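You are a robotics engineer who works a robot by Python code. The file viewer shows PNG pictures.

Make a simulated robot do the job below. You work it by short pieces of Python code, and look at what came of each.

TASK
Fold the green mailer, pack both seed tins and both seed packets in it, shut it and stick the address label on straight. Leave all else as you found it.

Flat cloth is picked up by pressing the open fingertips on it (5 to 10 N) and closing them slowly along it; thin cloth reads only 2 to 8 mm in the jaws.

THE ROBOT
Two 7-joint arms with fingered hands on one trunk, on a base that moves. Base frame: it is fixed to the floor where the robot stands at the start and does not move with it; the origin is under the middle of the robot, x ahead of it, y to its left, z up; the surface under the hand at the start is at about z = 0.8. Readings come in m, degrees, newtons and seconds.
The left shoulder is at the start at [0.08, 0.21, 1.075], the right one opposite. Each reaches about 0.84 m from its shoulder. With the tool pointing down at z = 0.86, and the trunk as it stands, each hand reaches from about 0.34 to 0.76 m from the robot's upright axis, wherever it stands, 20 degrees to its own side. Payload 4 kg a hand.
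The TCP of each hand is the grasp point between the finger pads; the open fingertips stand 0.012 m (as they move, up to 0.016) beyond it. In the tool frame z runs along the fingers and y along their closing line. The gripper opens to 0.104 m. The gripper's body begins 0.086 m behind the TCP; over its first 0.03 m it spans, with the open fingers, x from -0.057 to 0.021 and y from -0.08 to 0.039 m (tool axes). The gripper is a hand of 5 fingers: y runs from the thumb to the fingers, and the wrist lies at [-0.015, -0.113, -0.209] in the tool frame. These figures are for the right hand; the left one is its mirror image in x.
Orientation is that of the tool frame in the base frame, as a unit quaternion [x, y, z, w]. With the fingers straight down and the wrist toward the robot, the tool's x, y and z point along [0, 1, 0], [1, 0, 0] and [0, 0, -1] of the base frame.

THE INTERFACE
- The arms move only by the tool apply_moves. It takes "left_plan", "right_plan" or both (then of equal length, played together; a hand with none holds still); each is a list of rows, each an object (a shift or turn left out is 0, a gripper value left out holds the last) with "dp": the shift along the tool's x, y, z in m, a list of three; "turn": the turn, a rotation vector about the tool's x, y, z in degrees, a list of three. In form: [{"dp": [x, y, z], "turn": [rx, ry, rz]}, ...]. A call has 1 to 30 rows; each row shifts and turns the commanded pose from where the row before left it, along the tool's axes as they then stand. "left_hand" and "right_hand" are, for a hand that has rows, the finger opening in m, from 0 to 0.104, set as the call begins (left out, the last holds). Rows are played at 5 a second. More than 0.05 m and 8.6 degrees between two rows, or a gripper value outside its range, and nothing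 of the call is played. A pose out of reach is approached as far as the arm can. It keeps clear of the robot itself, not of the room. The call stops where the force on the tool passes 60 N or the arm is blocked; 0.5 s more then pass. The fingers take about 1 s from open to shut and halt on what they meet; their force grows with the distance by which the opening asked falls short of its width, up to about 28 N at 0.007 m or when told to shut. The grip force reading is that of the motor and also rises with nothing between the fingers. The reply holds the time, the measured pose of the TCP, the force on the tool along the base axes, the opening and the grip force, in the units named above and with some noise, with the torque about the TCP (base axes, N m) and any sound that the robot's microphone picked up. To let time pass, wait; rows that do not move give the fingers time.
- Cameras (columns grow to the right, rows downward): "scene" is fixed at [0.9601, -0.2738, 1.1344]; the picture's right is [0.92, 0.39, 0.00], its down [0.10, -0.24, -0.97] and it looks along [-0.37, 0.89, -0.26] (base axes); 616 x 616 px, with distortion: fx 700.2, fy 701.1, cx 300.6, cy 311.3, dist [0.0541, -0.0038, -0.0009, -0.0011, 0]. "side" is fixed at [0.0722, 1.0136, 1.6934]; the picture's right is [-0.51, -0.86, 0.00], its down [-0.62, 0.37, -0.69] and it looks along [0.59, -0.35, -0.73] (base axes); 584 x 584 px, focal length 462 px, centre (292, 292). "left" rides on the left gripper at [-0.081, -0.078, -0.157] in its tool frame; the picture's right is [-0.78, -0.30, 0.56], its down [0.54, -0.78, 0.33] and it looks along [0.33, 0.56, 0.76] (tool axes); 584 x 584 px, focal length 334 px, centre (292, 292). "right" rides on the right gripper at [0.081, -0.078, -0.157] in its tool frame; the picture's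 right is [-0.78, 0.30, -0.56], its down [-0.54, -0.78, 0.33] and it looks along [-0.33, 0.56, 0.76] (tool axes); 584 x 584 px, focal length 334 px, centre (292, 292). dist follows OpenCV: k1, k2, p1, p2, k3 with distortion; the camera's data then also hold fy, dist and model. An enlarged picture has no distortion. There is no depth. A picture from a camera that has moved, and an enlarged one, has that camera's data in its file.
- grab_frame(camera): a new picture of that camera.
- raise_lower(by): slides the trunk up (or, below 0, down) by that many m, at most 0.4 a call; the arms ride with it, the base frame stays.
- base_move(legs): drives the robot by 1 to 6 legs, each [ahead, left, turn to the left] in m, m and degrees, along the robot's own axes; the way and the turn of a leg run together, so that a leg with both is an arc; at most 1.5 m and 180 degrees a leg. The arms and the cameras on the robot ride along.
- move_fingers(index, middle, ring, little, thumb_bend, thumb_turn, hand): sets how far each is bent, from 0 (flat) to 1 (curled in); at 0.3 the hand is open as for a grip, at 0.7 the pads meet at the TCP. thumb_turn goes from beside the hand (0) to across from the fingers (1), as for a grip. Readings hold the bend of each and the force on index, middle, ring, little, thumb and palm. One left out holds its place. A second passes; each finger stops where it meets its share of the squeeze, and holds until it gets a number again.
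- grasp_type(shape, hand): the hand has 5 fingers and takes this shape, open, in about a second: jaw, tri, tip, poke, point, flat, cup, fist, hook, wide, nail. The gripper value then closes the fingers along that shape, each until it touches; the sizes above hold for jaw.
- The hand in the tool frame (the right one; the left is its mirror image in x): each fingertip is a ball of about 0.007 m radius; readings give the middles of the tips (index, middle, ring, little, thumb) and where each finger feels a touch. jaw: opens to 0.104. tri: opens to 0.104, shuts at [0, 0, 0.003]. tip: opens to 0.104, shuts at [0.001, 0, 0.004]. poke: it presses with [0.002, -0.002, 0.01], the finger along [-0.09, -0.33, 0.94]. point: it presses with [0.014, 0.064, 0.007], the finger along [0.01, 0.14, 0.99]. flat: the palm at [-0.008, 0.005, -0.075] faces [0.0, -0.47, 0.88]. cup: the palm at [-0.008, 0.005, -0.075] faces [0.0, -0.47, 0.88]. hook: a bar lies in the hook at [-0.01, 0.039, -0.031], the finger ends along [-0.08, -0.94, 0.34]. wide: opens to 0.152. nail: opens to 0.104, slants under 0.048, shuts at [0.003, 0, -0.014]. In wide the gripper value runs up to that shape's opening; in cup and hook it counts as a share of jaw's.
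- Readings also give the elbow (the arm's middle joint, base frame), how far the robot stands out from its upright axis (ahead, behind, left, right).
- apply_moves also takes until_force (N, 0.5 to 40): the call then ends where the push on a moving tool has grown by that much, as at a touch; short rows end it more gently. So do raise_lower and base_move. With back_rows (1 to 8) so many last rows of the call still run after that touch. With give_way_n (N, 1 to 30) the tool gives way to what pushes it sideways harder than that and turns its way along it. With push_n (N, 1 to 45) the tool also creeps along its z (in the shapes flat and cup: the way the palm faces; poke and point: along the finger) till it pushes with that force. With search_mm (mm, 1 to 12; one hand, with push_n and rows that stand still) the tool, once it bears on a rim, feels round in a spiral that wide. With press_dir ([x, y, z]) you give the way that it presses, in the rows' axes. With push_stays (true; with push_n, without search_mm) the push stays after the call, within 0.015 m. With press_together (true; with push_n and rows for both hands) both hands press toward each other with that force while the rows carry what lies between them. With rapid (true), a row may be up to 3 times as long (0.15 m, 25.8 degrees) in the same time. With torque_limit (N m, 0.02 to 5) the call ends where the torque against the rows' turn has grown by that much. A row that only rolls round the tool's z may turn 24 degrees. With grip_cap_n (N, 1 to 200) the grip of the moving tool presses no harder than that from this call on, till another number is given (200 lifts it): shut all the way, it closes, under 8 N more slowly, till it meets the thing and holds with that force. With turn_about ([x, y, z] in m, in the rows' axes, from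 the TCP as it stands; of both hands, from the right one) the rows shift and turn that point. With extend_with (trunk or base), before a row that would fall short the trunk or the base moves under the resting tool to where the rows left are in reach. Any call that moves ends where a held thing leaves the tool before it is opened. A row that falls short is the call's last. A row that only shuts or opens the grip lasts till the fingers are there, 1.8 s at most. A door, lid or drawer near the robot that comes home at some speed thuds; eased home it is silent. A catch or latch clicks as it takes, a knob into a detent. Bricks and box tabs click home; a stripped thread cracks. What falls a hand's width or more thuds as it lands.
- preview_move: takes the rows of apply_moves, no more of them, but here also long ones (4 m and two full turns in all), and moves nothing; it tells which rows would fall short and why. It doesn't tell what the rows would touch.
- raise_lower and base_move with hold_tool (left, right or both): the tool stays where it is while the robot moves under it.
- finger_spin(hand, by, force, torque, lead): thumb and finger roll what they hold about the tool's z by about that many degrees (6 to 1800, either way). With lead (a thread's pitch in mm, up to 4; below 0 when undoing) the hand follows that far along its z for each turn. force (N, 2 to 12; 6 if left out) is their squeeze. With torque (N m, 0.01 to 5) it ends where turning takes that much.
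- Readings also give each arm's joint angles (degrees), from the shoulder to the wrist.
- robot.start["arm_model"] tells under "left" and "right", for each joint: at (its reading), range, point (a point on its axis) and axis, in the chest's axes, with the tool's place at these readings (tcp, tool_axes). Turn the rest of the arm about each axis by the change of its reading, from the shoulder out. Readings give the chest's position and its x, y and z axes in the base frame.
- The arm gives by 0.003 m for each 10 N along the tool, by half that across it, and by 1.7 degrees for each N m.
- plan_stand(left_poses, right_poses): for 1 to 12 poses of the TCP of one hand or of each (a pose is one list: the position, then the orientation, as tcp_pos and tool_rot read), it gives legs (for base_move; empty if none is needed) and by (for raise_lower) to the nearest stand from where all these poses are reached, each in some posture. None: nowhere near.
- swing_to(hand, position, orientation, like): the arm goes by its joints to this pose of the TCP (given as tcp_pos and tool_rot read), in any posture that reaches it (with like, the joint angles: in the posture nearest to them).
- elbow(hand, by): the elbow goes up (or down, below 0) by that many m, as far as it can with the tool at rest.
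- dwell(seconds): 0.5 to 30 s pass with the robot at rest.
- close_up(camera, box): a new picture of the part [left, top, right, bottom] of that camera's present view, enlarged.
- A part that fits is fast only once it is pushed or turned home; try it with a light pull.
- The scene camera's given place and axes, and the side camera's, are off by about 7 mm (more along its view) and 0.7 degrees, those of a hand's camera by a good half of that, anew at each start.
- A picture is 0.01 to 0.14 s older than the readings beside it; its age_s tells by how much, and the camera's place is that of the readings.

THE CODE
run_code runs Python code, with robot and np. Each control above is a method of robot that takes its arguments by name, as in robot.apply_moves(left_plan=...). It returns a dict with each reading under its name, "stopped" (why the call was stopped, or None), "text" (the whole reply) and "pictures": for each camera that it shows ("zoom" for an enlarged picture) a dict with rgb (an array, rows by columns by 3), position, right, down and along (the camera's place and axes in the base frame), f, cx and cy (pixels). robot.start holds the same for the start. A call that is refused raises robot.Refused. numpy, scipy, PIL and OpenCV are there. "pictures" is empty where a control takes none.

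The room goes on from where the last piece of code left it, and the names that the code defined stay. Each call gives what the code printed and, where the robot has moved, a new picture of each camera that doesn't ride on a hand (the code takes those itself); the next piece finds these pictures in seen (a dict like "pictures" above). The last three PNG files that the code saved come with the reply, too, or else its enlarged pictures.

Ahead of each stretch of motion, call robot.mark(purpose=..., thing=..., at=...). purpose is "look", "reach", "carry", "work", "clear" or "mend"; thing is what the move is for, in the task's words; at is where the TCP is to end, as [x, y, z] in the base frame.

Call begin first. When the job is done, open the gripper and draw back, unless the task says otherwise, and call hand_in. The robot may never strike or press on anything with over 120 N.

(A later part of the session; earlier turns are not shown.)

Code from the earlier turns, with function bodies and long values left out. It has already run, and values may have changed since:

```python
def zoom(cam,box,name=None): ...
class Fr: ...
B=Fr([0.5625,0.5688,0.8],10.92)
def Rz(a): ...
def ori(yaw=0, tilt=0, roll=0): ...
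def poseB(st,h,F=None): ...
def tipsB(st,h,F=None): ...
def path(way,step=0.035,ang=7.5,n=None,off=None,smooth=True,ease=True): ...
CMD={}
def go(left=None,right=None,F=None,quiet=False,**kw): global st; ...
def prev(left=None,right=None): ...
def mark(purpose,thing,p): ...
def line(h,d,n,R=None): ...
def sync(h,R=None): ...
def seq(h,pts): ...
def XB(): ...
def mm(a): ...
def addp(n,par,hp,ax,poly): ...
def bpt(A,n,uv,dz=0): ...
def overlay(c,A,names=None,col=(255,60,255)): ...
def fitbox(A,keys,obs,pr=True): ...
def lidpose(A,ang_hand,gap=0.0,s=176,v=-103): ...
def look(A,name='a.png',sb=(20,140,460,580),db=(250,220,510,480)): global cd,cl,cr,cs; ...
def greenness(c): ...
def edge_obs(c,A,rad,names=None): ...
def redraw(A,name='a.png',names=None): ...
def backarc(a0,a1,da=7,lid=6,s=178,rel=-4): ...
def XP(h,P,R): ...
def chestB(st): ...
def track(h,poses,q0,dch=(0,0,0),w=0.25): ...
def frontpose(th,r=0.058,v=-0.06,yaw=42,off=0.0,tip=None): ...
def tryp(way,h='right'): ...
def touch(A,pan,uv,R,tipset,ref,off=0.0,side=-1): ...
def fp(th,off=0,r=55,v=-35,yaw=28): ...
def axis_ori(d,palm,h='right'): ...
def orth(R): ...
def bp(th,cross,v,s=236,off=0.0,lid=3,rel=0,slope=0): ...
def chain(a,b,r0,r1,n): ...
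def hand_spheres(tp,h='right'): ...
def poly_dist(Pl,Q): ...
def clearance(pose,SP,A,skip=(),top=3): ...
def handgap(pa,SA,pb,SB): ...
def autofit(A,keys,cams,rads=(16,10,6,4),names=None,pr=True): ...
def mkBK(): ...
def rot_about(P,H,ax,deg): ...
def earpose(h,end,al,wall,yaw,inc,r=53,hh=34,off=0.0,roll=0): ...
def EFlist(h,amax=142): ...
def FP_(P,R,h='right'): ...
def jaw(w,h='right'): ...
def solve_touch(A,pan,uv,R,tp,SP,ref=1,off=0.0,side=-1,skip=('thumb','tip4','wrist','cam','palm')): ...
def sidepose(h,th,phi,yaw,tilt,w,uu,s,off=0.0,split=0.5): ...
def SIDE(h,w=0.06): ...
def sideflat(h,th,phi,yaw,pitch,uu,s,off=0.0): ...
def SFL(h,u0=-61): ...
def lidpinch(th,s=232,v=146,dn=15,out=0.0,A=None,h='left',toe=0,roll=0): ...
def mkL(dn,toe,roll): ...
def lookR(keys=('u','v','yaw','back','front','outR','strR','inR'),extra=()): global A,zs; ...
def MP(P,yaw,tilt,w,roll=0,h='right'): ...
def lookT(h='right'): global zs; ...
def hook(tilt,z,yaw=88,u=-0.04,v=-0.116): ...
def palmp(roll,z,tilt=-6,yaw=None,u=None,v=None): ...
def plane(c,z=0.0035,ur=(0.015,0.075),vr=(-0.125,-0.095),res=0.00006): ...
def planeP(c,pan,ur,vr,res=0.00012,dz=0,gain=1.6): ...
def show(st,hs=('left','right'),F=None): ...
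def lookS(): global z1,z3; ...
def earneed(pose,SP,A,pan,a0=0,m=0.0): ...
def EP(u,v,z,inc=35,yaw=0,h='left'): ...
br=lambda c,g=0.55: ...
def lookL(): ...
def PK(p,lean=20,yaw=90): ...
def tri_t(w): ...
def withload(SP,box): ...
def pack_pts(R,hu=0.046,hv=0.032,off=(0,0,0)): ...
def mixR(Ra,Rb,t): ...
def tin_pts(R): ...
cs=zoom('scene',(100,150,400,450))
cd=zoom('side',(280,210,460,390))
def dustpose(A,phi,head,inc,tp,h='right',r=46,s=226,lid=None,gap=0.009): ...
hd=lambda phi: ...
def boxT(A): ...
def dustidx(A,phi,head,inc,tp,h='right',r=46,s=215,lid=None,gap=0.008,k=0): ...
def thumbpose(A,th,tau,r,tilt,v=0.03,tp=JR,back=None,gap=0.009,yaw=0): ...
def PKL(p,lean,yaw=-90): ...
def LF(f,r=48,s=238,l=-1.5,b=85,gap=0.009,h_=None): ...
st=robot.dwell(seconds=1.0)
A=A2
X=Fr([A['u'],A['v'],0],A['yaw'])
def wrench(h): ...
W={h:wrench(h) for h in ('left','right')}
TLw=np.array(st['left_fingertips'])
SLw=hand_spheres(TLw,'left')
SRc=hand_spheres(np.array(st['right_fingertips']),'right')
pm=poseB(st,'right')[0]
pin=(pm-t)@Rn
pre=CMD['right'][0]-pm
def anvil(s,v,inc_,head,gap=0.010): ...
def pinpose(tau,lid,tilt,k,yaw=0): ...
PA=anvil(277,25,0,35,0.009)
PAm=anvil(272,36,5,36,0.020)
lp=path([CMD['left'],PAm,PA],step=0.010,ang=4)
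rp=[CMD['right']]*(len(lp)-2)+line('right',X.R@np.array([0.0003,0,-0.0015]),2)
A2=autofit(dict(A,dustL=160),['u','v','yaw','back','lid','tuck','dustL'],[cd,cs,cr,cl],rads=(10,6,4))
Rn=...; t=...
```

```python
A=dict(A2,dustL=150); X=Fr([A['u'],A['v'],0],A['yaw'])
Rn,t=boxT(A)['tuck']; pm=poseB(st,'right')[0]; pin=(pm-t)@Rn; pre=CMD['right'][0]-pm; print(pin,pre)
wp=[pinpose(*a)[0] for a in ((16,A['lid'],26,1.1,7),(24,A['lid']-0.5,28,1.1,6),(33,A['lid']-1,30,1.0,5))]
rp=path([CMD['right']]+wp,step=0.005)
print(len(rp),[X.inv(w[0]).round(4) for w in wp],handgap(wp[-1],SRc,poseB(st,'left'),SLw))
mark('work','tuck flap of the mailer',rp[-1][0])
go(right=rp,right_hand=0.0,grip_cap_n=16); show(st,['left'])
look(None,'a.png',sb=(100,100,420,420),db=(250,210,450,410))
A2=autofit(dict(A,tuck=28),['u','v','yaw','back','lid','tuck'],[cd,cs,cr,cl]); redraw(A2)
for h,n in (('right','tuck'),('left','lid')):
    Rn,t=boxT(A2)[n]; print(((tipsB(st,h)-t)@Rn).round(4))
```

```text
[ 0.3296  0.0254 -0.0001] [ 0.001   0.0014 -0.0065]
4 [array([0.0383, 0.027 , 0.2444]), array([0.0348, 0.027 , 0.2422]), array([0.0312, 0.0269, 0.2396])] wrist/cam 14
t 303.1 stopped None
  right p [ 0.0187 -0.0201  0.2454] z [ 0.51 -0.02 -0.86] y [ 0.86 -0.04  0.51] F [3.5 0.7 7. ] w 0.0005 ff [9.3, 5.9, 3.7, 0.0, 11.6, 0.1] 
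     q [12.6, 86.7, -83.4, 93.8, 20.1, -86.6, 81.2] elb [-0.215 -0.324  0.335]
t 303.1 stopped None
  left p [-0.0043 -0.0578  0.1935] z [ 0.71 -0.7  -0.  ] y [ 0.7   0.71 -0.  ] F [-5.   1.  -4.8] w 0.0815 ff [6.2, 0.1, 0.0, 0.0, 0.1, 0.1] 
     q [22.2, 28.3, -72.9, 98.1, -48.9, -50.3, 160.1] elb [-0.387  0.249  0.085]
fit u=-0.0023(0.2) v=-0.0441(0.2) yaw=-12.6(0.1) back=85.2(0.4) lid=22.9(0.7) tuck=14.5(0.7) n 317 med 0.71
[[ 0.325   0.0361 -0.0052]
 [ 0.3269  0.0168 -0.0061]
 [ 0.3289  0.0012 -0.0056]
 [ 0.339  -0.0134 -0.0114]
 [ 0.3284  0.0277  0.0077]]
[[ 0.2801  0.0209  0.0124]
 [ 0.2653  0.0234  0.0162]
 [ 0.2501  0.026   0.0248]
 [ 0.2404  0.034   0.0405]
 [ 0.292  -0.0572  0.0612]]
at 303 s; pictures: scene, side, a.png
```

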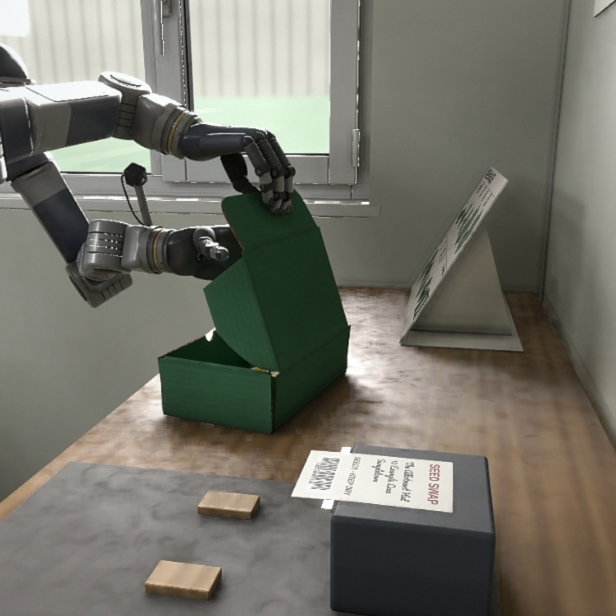

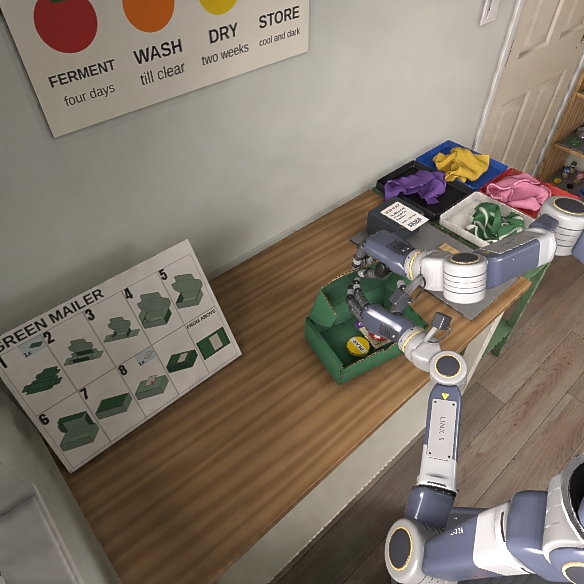

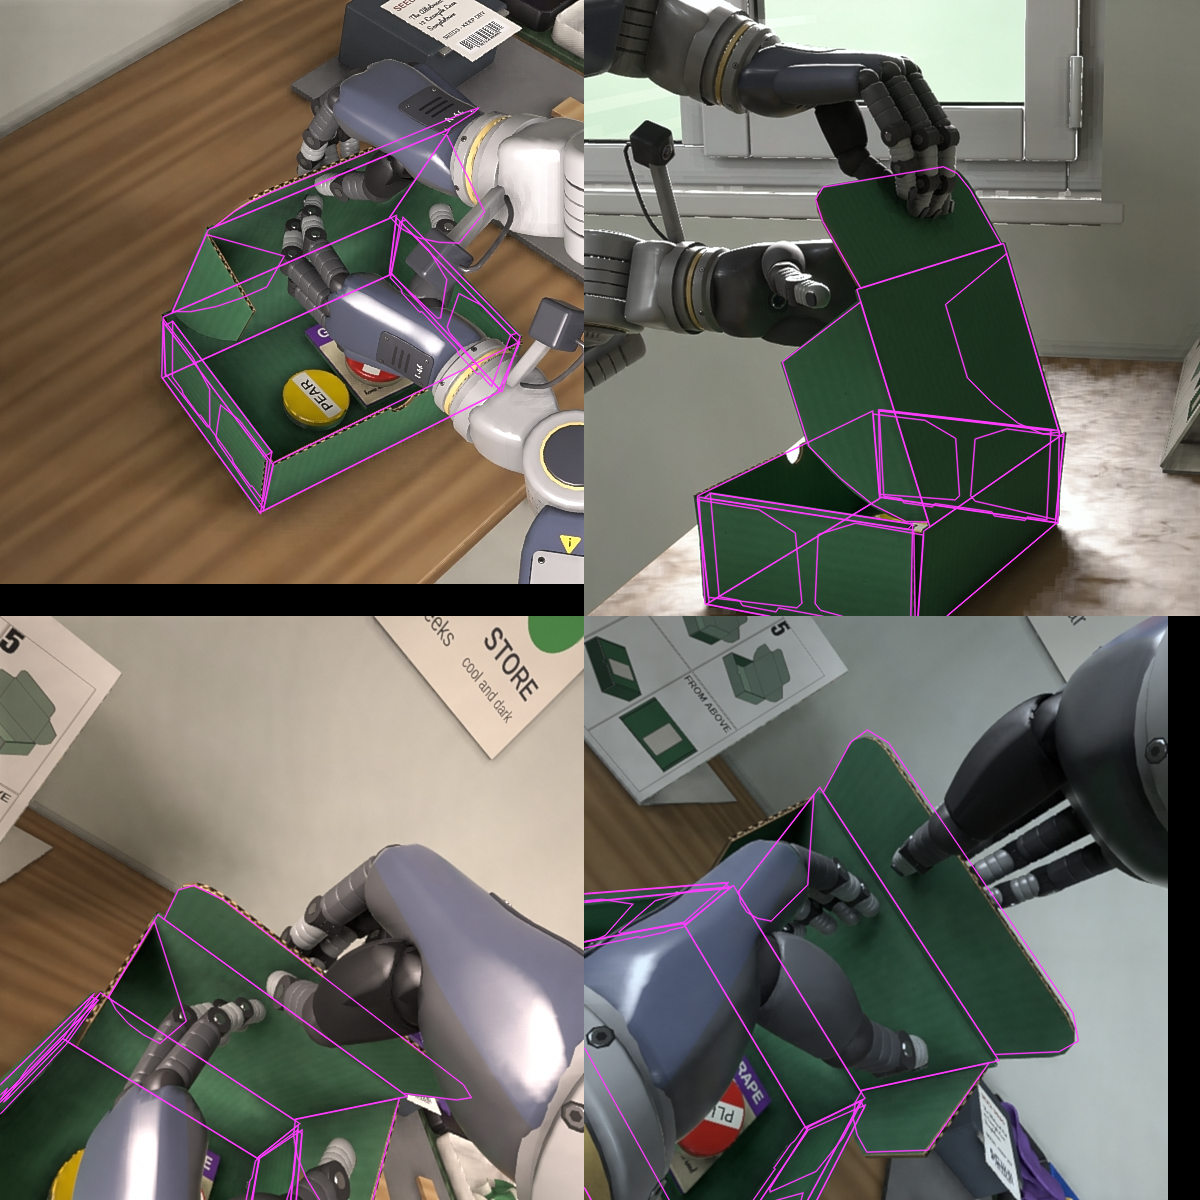

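```python
A2=autofit(dict(A2,dustL=97),['u','v','yaw','back','lid','tuck','dustL'],[cd,cs,cr,cl],rads=(10,6,4))
A=dict(A2); X=Fr([A['u'],A['v'],0],A['yaw'])
Rn,t=boxT(A)['tuck']; pm=poseB(st,'right')[0]; pin=(pm-t)@Rn; pre=CMD['right'][0]-pm; print(pin,pre,CMD['left'][0]-poseB(st,'left')[0])
TLw=np.array(st['left_fingertips']); RL=CMD['left'][1]
def anv(lid,s=279,v=23,gap=0.0115): return (bpt(dict(A,lid=lid),'lid',(s,v),gap)-RL@TLw[0],RL)
def pinp(tau,lid,tilt,load,yaw=6,back=None):
    A3=dict(A,tuck=tau,lid=lid,back=back or A['back']); Rn,t=boxT(A3)['tuck']; P=Rn@pin+t; d=bpt(A3,'lid',(145,pin[1]*1000))-P; d/=np.linalg.norm(d)
    return (P+d*load,X.R@ori(yaw,tilt,0)),A3
ls=[21,18,14.5,11,8,6,6,6]; ld=[0.003,0.003,0.003,0.0035,0.0045,0.006,0.0075,0.0085]
rp=[pinp(13,l,tl,d,yaw=y)[0] for l,d,tl,y in zip(ls,ld,[29.5,28,26,24,22,21,21,21],[9.5,9,8,7,6,6,6,6])]
lp=[anv(l,s=s_) for l,s_ in zip(ls,[280,280,280,280,280,279.5,278.5,278])]
print([X.inv(w[0]).round(3) for w in [CMD['right']]+rp]); print([X.inv(w[0]).round(3) for w in [CMD['left']]+lp])
print([handgap(a,SRc,b,SLw) for a,b in zip(rp,lp)])
if prev(left=lp,right=rp):
    mark('mend','lid of the mailer',rp[-1][0])
    go(left=lp,right=rp,right_hand=0.0,grip_cap_n=19)
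look(None,'a.png',sb=(100,100,420,420),db=(250,210,450,410))
A2=autofit(dict(A,tuck=13,lid=6),['u','v','yaw','back','lid','tuck','dustL'],[cd,cs,cr,cl]); redraw(A2)
for h,n in (('right','tuck'),('left','lid')):
    Rn,t=boxT(A2)[n]; print(((tipsB(st,h)-t)@Rn).round(4))
```

```text
fit u=-0.0023(0.2) v=-0.0442(0.2) yaw=-12.7(0.1) back=84.6(0.4) lid=23.7(0.7) tuck=14.5(0.7) dustL=102.9(1.2) n 319 med 0.82
[ 0.3304  0.0281 -0.0004] [-0.0014  0.0009 -0.0058] [0.0024 0.0004 0.0022]
[array([0.014, 0.029, 0.24 ]), array([0.025, 0.028, 0.246]), array([0.034, 0.028, 0.249]), array([0.045, 0.028, 0.251]), array([0.056, 0.028, 0.252]), array([0.066, 0.028, 0.252]), array([0.072, 0.028, 0.251]), array([0.072, 0.028, 0.25 ]), array([0.072, 0.028, 0.249])]
[array([ 0.003, -0.013,  0.196]), array([ 0.006, -0.012,  0.195]), array([ 0.013, -0.012,  0.197]), array([ 0.021, -0.012,  0.2  ]), array([ 0.029, -0.012,  0.201]), array([ 0.036, -0.012,  0.203]), array([ 0.041, -0.012,  0.203]), array([ 0.041, -0.012,  0.202]), array([ 0.041, -0.012,  0.201])]
['wrist/cam 25', 'tip4/dist0 26', 'tip4/dist0 27', 'tip4/dist0 27', 'tip4/dist0 26', 'tip4/dist0 25', 'tip4/dist0 24', 'tip4/dist0 24']
every row is in reach
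t 305.0 stopped None
  left p [ 0.0323 -0.0636  0.202 ] z [ 0.71 -0.7   0.  ] y [0.7  0.71 0.  ] F [-1.1  0.2 -0.8] w 0.0818 ff [0.8, 0.1, 0.0, 0.1, 0.1, 0.1] 
     q [13.8, 31.9, -62.0, 90.9, -46.3, -46.5, 159.0] elb [-0.366  0.235  0.091]
  right p [ 0.073  -0.0326  0.2565] z [ 0.36 -0.04 -0.93] y [ 0.92 -0.1   0.37] F [-1.1 -1.6  9.4] w 0.0007 ff [11.9, 5.0, 4.1, 0.0, 19.3, 0.0] 
     q [9.0, 90.2, -78.1, 75.7, 31.7, -82.1, 71.2] elb [-0.211 -0.304  0.348]
fit u=0.0048(0.2) v=-0.0455(0.2) yaw=-14.3(0.1) back=83.9(0.5) lid=10.8(0.8) tuck=8.1(0.9) dustL=100.7(0.6) n 313 med 0.74
[[ 0.3275  0.0379 -0.0048]
 [ 0.3271  0.019  -0.0054]
 [ 0.331   0.0038 -0.0064]
 [ 0.3424 -0.0118 -0.008 ]
 [ 0.3269  0.0292  0.0074]]
[[ 0.2819  0.029   0.012 ]
 [ 0.2653  0.0275  0.0155]
 [ 0.2485  0.03    0.0204]
 [ 0.2354  0.0376  0.0336]
 [ 0.2803 -0.0547  0.0631]]
at 305 s; pictures: scene, side, a.png
```

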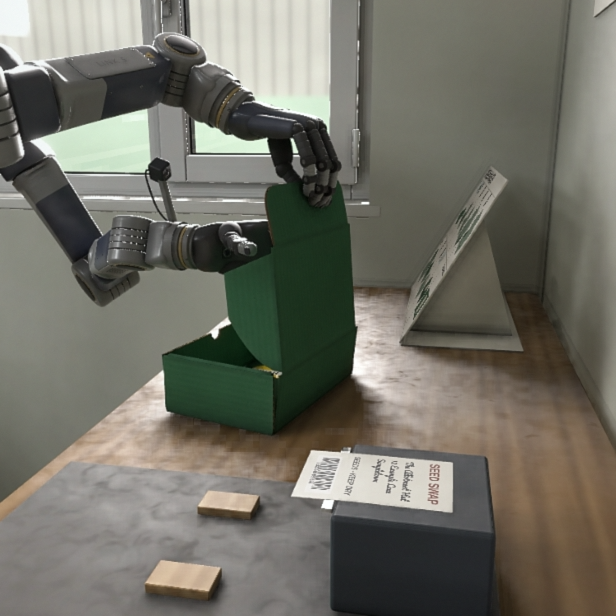

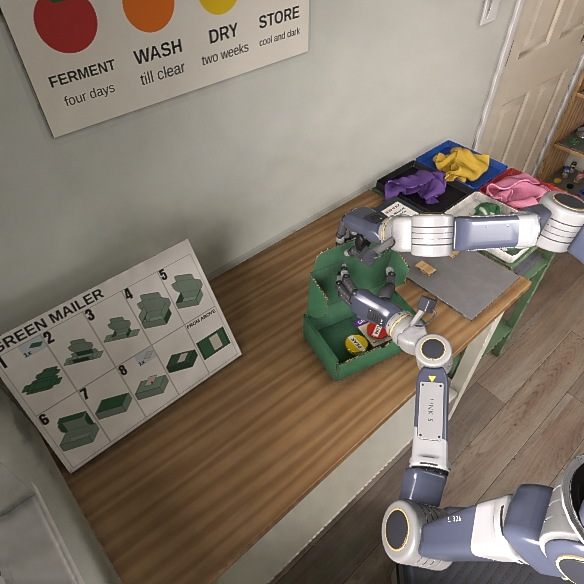

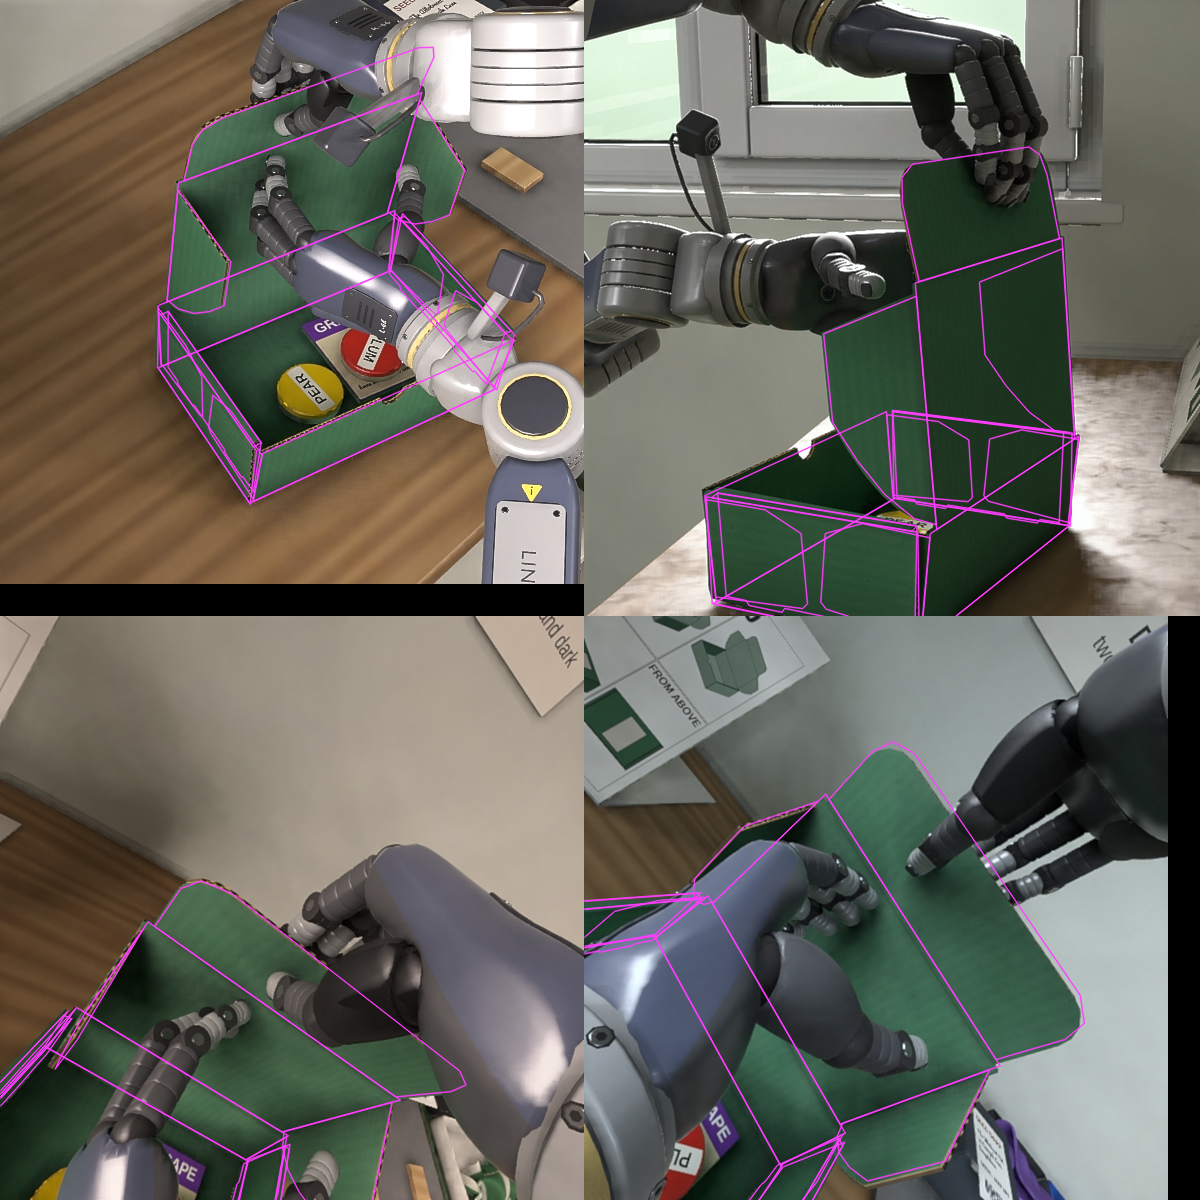

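```python
A=dict(A2); X=Fr([A['u'],A['v'],0],A['yaw'])
def HK(u,v,z,psi=28,inc_=18): return (X([u,v,z]),Rz(psi)@EP(0,0,0,inc_,0,'left')[1])
p0,R0=CMD['left']; print(X.inv(p0))
E=HK(0.035,0.185,0.085)
way=[(p0,R0),(X([-0.035,0.012,0.185]),R0),(X([-0.045,0.09,0.16]),mixR(R0,E[1],0.4)),(X([-0.02,0.165,0.12]),mixR(R0,E[1],0.8)),E]
lp=path(way,step=0.035)
pR=poseB(st,'right')
for p in lp: print(X.inv(p[0]).round(3),clearance(p,SLw,A,top=3),handgap(p,SLw,pR,SRc))
print(tryp(lp+[HK(0.06,0.12,0.06)],'left'))
```

```text
[ 0.0339 -0.011   0.2011]
[ 0.01  -0.01   0.198] ['prox2-dustL 20', 'tip0-lid 25', 'tip0-tuck 27'] tip0/tip4 39
[-0.023 -0.001  0.191] ['dist1-dustL 34', 'palm-front 57', 'tip0-lid 59'] tip0/thumb 63
[-0.036  0.017  0.183] ['dist1-dustL 33', 'palm-front 53', 'prox3-strL 60'] tip0/thumb 80
[-0.041  0.046  0.175] ['tip0-dustL 18', 'prox3-strL 47', 'prox3-inL 48'] tip0/thumb 97
[-0.044  0.078  0.165] ['tip0-dustL 20', 'tip3-strL 44', 'tip3-outL 45'] tip0/tip4 119
[-0.044  0.107  0.153] ['tip0-dustL 39', 'tip3-strL 47', 'tip3-outL 48'] tip0/tip4 142
[-0.038  0.138  0.139] ['tip4-strL 55', 'tip4-inL 56', 'tip4-front 58'] cam/cam 156
[-0.025  0.162  0.124] ['tip4-strL 42', 'tip4-outL 44', 'tip4-inL 44'] cam/cam 169
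[-0.005  0.172  0.109] ['tip4-strL 34', 'tip4-outL 34', 'tip4-inL 38'] cam/cam 177
[0.022 0.181 0.093] ['tip4-outL 32', 'tip4-strL 33', 'tip4-inL 38'] cam/cam 187
[0.035 0.185 0.085] ['prox2-guide 24', 'tip4-outL 34', 'tip4-strL 35'] cam/cam 194
every row is in reach
at 305 s; pictures: scene, side
```

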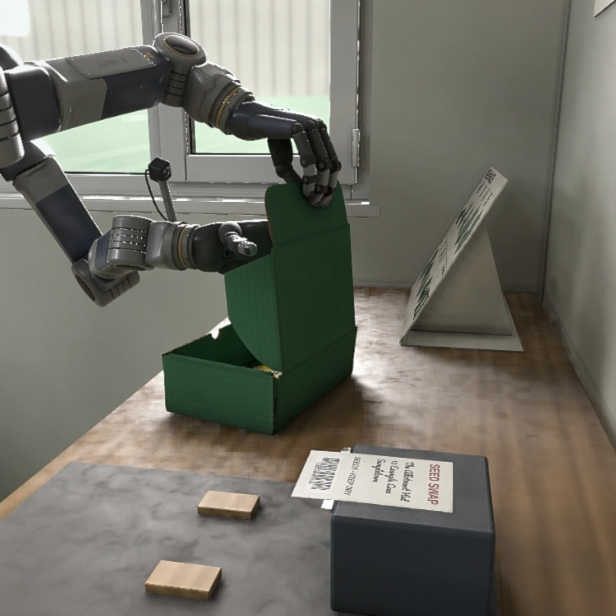

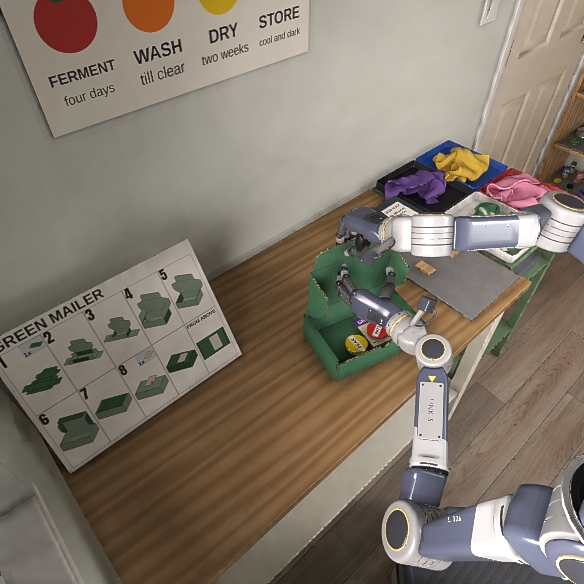

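```python
E=HK(0.028,0.172,0.083)
way=[(p0,R0),(X([-0.037,0.012,0.185]),R0),(X([-0.049,0.09,0.16]),mixR(R0,E[1],0.4)),(X([-0.022,0.158,0.118]),mixR(R0,E[1],0.8)),E]
lp=path(way,step=0.035); print([clearance(p,SLw,A,top=1)[0] for p in lp])
mark('reach','rear corner of the mailer',E[0])
go(left=lp)
st=robot.grasp_type(shape='hook',hand='left'); show(st); print(st['left_fingertips'],st['left_bend'])
look(None,'a.png',sb=(120,100,440,420),db=(230,210,450,430))
A=autofit(A,['u','v','yaw','back','lid','tuck','dustL','dustR'],[cd,cs,cr,cl]); redraw(A); X=Fr([A['u'],A['v'],0],A['yaw'])
```

```text
['prox2-dustL 20', 'prox1-dustL 34', 'dist1-dustL 36', 'tip0-dustL 22', 'tip0-dustL 21', 'tip0-dustL 36', 'tip2-strL 55', 'tip4-strL 41', 'tip4-strL 28', 'tip4-outL 21', 'tip4-outL 21']
t 307.7 stopped None
  left p [0.0728 0.1155 0.0823] z [ 0.22 -0.93 -0.31] y [ 0.97  0.24 -0.  ] F [ 0.4 -0.4 -0.8] w 0.081 ff [0.1, 0.0, 0.0, 0.0, 0.1, 0.1] 
     q [48.8, 70.0, -108.9, 65.1, 20.3, 18.4, 131.7] elb [-0.335  0.405  0.256]
t 309.3 stopped None
  left p [0.0727 0.1153 0.0823] z [ 0.23 -0.92 -0.31] y [ 0.97  0.24 -0.  ] F [-0.5  0.3  0.8] w 0.0402 ff [0.0, 0.0, 0.0, 0.0, 0.0, 0.0] 
     q [48.9, 69.9, -108.8, 65.3, 20.3, 18.1, 131.6] elb [-0.336  0.409  0.256]
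  right p [ 0.0725 -0.0317  0.2548] z [ 0.36 -0.04 -0.93] y [ 0.92 -0.1   0.37] F [-0.6 -1.   9.1] w 0.0002 ff [9.3, 5.5, 4.4, 0.0, 18.3, 0.0] 
     q [9.1, 90.1, -78.2, 75.9, 31.6, -82.0, 71.3] elb [-0.212 -0.305  0.349]
[[-0.0081, 0.0353, -0.0147], [0.0098, 0.0405, -0.0078], [0.0287, 0.0341, -0.0145], [0.0467, 0.0238, -0.0291], [-0.0499, 0.0491, -0.0429]] [0.56, 0.48, 0.55, 0.64, 0.34, 0.13]
fit u=0.0048(0.2) v=-0.0433(0.2) yaw=-14.4(0.1) back=84.2(0.5) lid=11.0(0.7) tuck=6.3(0.8) dustL=137.0(10.3) dustR=85.9(0.7) n 382 med 0.82
dropped ['dustL']
fit u=0.0048(0.2) v=-0.0436(0.2) yaw=-14.5(0.1) back=84.4(0.5) lid=10.6(0.8) tuck=6.6(0.9) dustR=86.4(0.7) n 380 med 0.83
at 309 s; pictures: scene, side, a.png
```

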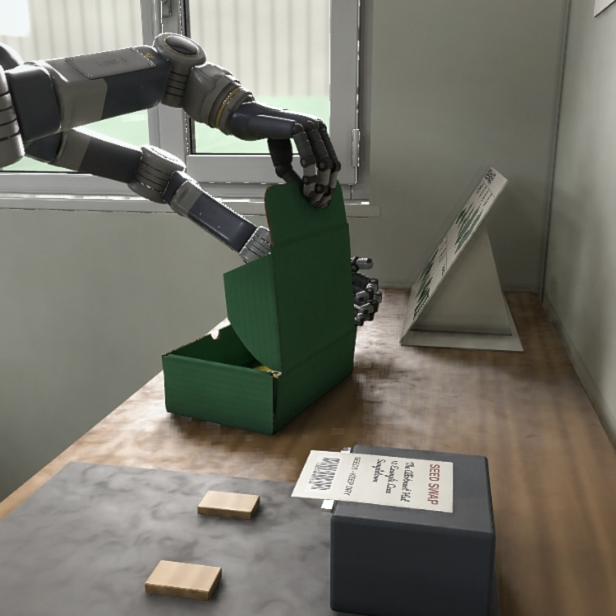

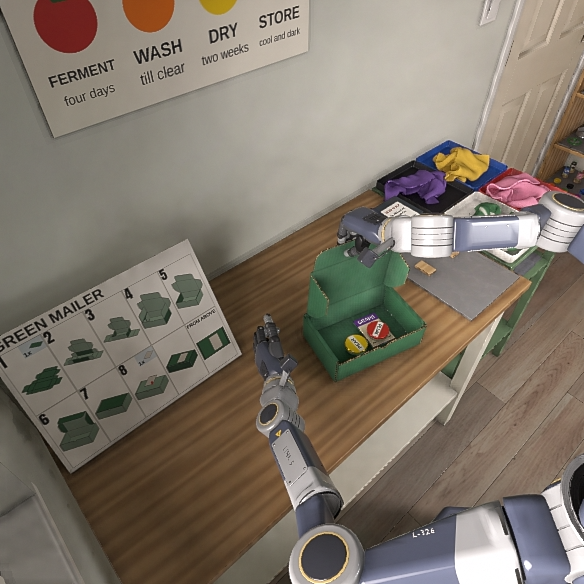

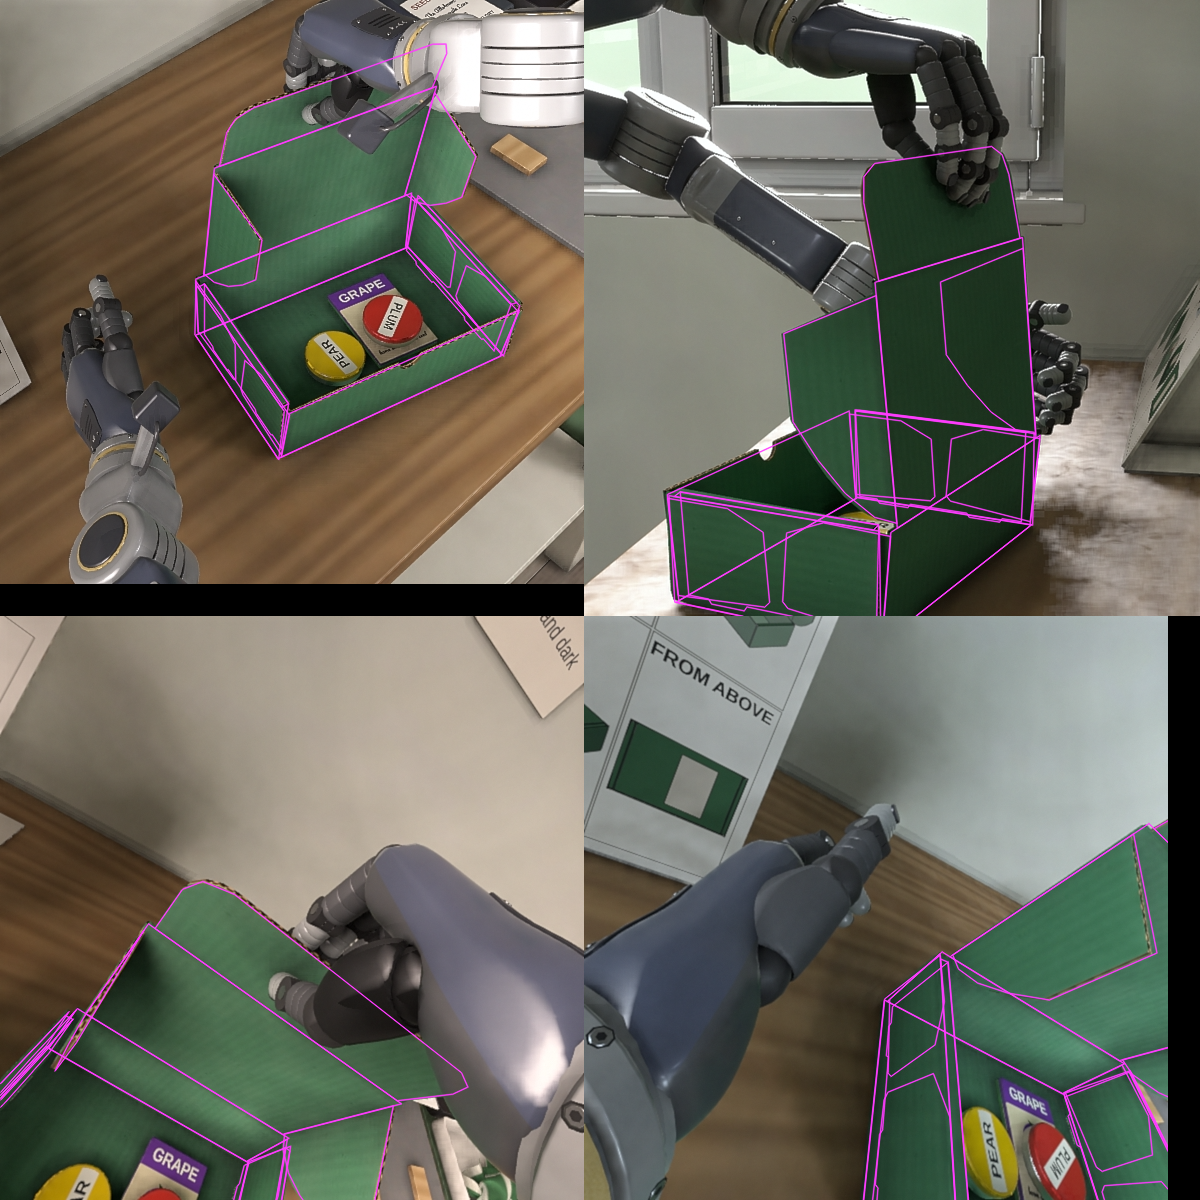

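```python
A['dustL']=101
TH=np.array(st['left_fingertips']); SH=hand_spheres(TH,'left')
def hookpose(v,z,psi,inc_,gap=0.0095):
    R=Rz(psi)@EP(0,0,0,inc_,0,'left')[1]; T=(TH[:3]@R.T)@X.R
    p=np.array([0,v,z])-T[0]*[0,1,1]
    need=[(0.074+(p[2]+t[2])/np.tan(np.radians(A['back'])))+gap-t[0] for t in T]; p[0]=max(need)
    return X(p),R
for psi,inc_ in ((28,18),(18,18),(10,14),(18,8)):
    for v in (0.09,0.10):
        P=hookpose(v,0.06,psi,inc_); tp=X.inv(TH@P[1].T+P[0])
        r=track('left',[P]*3,st['left_joint angles'])[-1]
        print(psi,inc_,v,tp[:4].round(3).tolist(),clearance(P,SH,A,top=5),r[0].round(0),round(r[1],3))
```

```text
28 18 0.09 [[0.092, 0.09, 0.06], [0.097, 0.092, 0.041], [0.086, 0.099, 0.025], [0.068, 0.112, 0.012]] ['thumb-outL -7', 'dist3-inL -7', 'thumb-strL -6', 'dist3-back -6', 'dist3-earBL -6'] [  33.   61. -101.   59.   40.   10.  106.] 0.0
28 18 0.1 [[0.092, 0.1, 0.06], [0.097, 0.102, 0.041], [0.086, 0.109, 0.025], [0.068, 0.122, 0.012]] ['dist3-outL -7', 'dist3-earBL -4', 'dist3-back -2', 'dist3-inL 0', 'dist3-base 0'] [  33.   62. -103.   58.   39.   12.  109.] 0.0
18 18 0.09 [[0.091, 0.09, 0.06], [0.096, 0.091, 0.041], [0.086, 0.1, 0.025], [0.07, 0.116, 0.012]] ['dist3-back -8', 'dist3-earBL -8', 'dist3-outL -6', 'dist3-inL -4', 'thumb-dustL -1'] [  30.   67. -110.   50.   26.   26.  129.] 0.0
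18 18 0.1 [[0.091, 0.1, 0.06], [0.096, 0.101, 0.041], [0.086, 0.11, 0.025], [0.07, 0.126, 0.012]] ['dist3-outL -3', 'dist3-earBL 0', 'tip2-back 1', 'dist3-base 2', 'dist3-table 3'] [  30.   68. -110.   49.   24.   27.  131.] 0.0
10 14 0.09 [[0.089, 0.09, 0.06], [0.095, 0.089, 0.041], [0.087, 0.098, 0.024], [0.073, 0.115, 0.01]] ['dist3-back -8', 'dist3-earBL -7', 'dist3-outL -5', 'dist3-inL -2', 'dist3-base -1'] [  25.   64. -105.   36.   12.   43.  141.] 0.0
10 14 0.1 [[0.089, 0.1, 0.06], [0.095, 0.099, 0.041], [0.087, 0.108, 0.024], [0.073, 0.125, 0.01]] ['dist3-outL -4', 'dist3-earBL -1', 'dist3-back 0', 'dist3-base 0', 'dist3-table 2'] [  26.   64. -104.   35.   10.   44.  142.] 0.0
18 8 0.09 [[0.089, 0.09, 0.06], [0.096, 0.087, 0.041], [0.087, 0.094, 0.024], [0.072, 0.107, 0.008]] ['dist3-back -8', 'dist3-base -4', 'dist3-outL -3', 'dist3-inL -3', 'dist3-earBL -2'] [  28.   60. -103.   43.   23.   35.  130.] 0.0
18 8 0.1 [[0.089, 0.1, 0.06], [0.096, 0.097, 0.041], [0.087, 0.104, 0.024], [0.072, 0.117, 0.008]] ['dist3-earBL -8', 'dist3-outL -8', 'dist3-back -7', 'dist3-base -4', 'dist3-inL -2'] [  29.   60. -103.   42.   21.   36.  132.] 0.0
at 309 s; pictures: none, as the robot has not moved
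```

```python
P=hookpose(0.099,0.063,14,21,gap=0.009); tp=X.inv(TH@P[1].T+P[0]); print(tp.round(3),clearance(P,SH,A,top=6))
way=[CMD['left'],(P[0]+X.R@np.array([0.010,0.045,0.008]),mixR(CMD['left'][1],P[1],0.7)),(P[0]+X.R@np.array([0.010,0.008,0]),P[1]),P]
lp=path(way,step=0.016)
print([clearance(p,SH,A,top=1)[0] for p in lp])
if prev(left=lp):
    mark('reach','rear corner of the mailer',P[0])
    go(left=lp); show(st,['right']); print(st['left_touch'])
look(None,'a.png',sb=(230,250,400,420),db=(260,280,360,380)); redraw(None)
```

```text
[[0.09  0.099 0.063]
 [0.095 0.1   0.044]
 [0.086 0.111 0.029]
 [0.071 0.128 0.017]
 [0.101 0.113 0.112]] ['dist3-outL -1', 'tip2-back 1', 'dist3-earBL 2', 'tip0-lid 5', 'thumb-dustL 6', 'dist3-inL 7']
['prox2-guide 28', 'dist3-table 29', 'dist3-table 24', 'dist3-table 19', 'dist3-table 15', 'dist3-table 11', 'dist3-table 8', 'dist3-outL 4', 'dist3-outL -1']
every row is in reach
t 311.6 stopped None
  left p [0.0808 0.0218 0.0512] z [ 0.   -0.93 -0.36] y [ 1.   -0.    0.01] F [ 2.   0.7 -0.1] w 0.0398 ff [0.6, 0.0, 1.5, 0.0, 0.0, 0.0] 
     q [30.1, 70.2, -111.8, 48.7, 18.2, 29.2, 135.7] elb [-0.272  0.339  0.258]
t 311.6 stopped None
  right p [ 0.0726 -0.0317  0.2551] z [ 0.36 -0.04 -0.93] y [ 0.92 -0.1   0.37] F [-1.5 -0.1 11.1] w 0.0001 ff [9.7, 5.4, 3.6, 0.0, 18.3, 0.0] 
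     q [9.0, 90.1, -78.1, 76.0, 31.6, -82.1, 71.3] elb [-0.212 -0.305  0.349]
[[-0.009, 0.028, -0.0184], None, [0.0274, 0.0267, -0.0171], None, None]
at 312 s; pictures: scene, side, a.png
```

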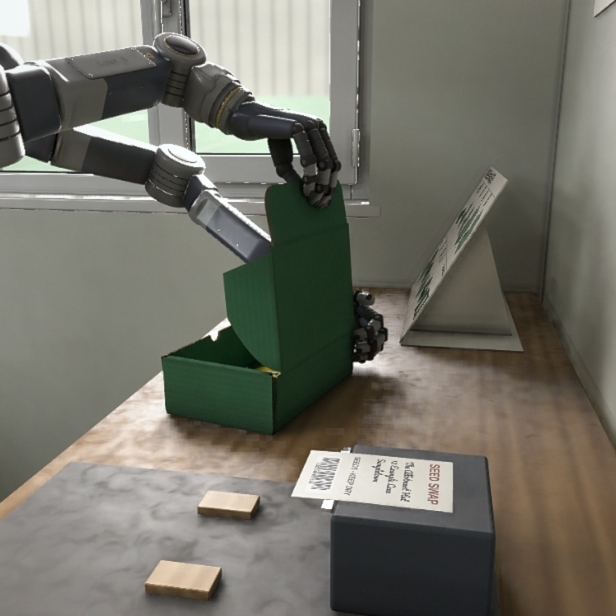

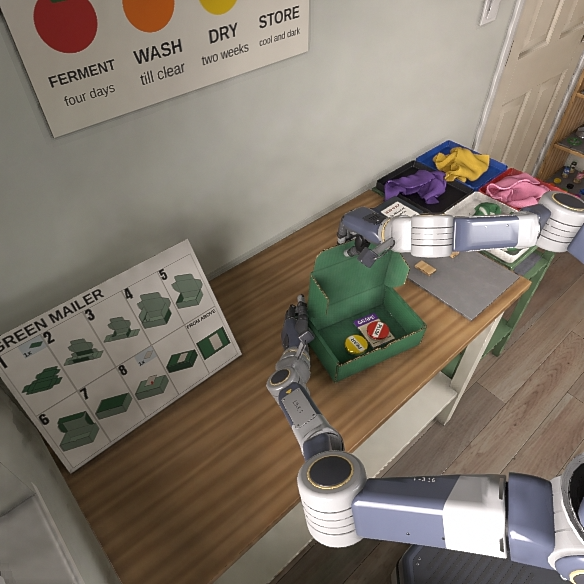

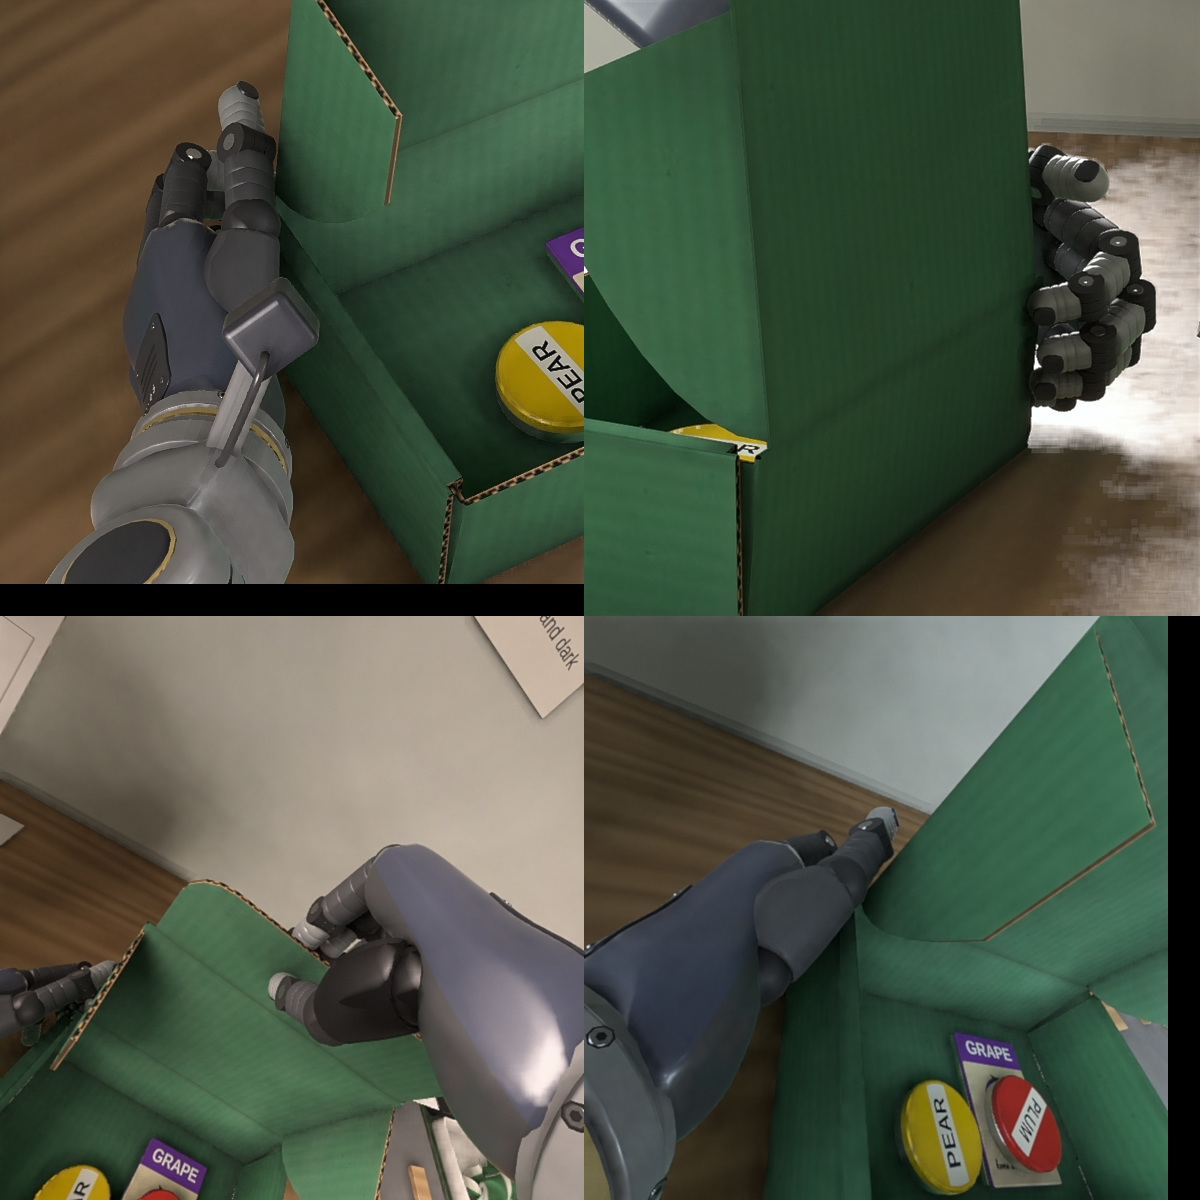

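```python
A=autofit(A,['u','v','yaw','back','lid','tuck'],[zoom('scene',(120,100,440,420)),zoom('side',(250,210,450,410)),cr,cl],rads=(8,5,3)); X=Fr([A['u'],A['v'],0],A['yaw'])
Rn,t=boxT(A)['tuck']; pm=poseB(st,'right')[0]; pin=(pm-t)@Rn; pre=CMD['right'][0]-pm; print(pin,pre)
l0=A['lid']
wp=[pinp(tau,l0+dl,tl,ld_,yaw=6)[0] for tau,dl,tl,ld_ in ((9,0.5,28,0.0075),(13,1,36,0.0085),(19,1,44,0.0095),(27,1,50,0.0100))]
rp=path([CMD['right']]+wp,step=0.005,ang=5)
print(len(rp),[X.inv(w[0]).round(4) for w in [CMD['right']]+wp],handgap(wp[-1],SRc,poseB(st,'left'),SH))
if prev(right=rp):
    mark('work','tuck flap of the mailer',rp[-1][0])
    go(right=rp); show(st,['left']); print(st['right_wrist_torque'])
look(None,'a.png',sb=(120,100,440,420),db=(250,210,450,410))
A2=autofit(dict(A,tuck=30,lid=l0+1),['u','v','yaw','back','lid','tuck'],[cd,cs,cr,cl]); redraw(A2)
Rn,t=boxT(A2)['tuck']; print(((tipsB(st,'right')-t)@Rn).round(4))
```

```text
fit u=0.0039(0.2) v=-0.0434(0.2) yaw=-14.5(0.1) back=84.1(0.5) lid=10.7(0.9) tuck=5.9(1.0) n 333 med 0.53
[0.3284 0.0285 0.    ] [ 0.0018 -0.0009 -0.0063]
8 [array([0.0655, 0.0281, 0.2488]), array([0.0608, 0.0285, 0.2471]), array([0.0569, 0.0285, 0.2453]), array([0.0534, 0.0285, 0.243 ]), array([0.0489, 0.0285, 0.2402])] cam/cam 114
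every row is in reach
t 313.7 stopped None
  right p [ 0.0562 -0.0273  0.2491] z [ 0.77 -0.11 -0.63] y [ 0.63 -0.08  0.77] F [-3.5 -1.4 13.9] w 0.001 ff [11.0, 6.5, 5.6, 2.2, 19.8, 0.0] 
     q [9.5, 84.1, -95.7, 88.7, -3.7, -87.8, 95.5] elb [-0.211 -0.312  0.324]
t 313.7 stopped None
  left p [0.0806 0.0218 0.0514] z [-0.   -0.93 -0.36] y [ 1. -0.  0.] F [ 4. -1. -1.] w 0.0398 ff [1.0, 0.0, 2.8, 0.0, 0.1, 0.0] 
     q [29.7, 71.0, -113.5, 48.4, 21.2, 29.7, 134.3] elb [-0.268  0.338  0.258]
[-0.22, 0.11, 0.1]
fit u=0.0038(0.2) v=-0.0438(0.2) yaw=-14.2(0.1) back=84.1(0.5) lid=11.5(0.8) tuck=28.8(0.9) n 364 med 0.75
[[ 0.3262  0.0346 -0.0058]
 [ 0.3257  0.0168 -0.0057]
 [ 0.3296  0.001  -0.0054]
 [ 0.3392 -0.0134 -0.0059]
 [ 0.3243  0.0278  0.0072]]
at 314 s; pictures: scene, side, a.png
```

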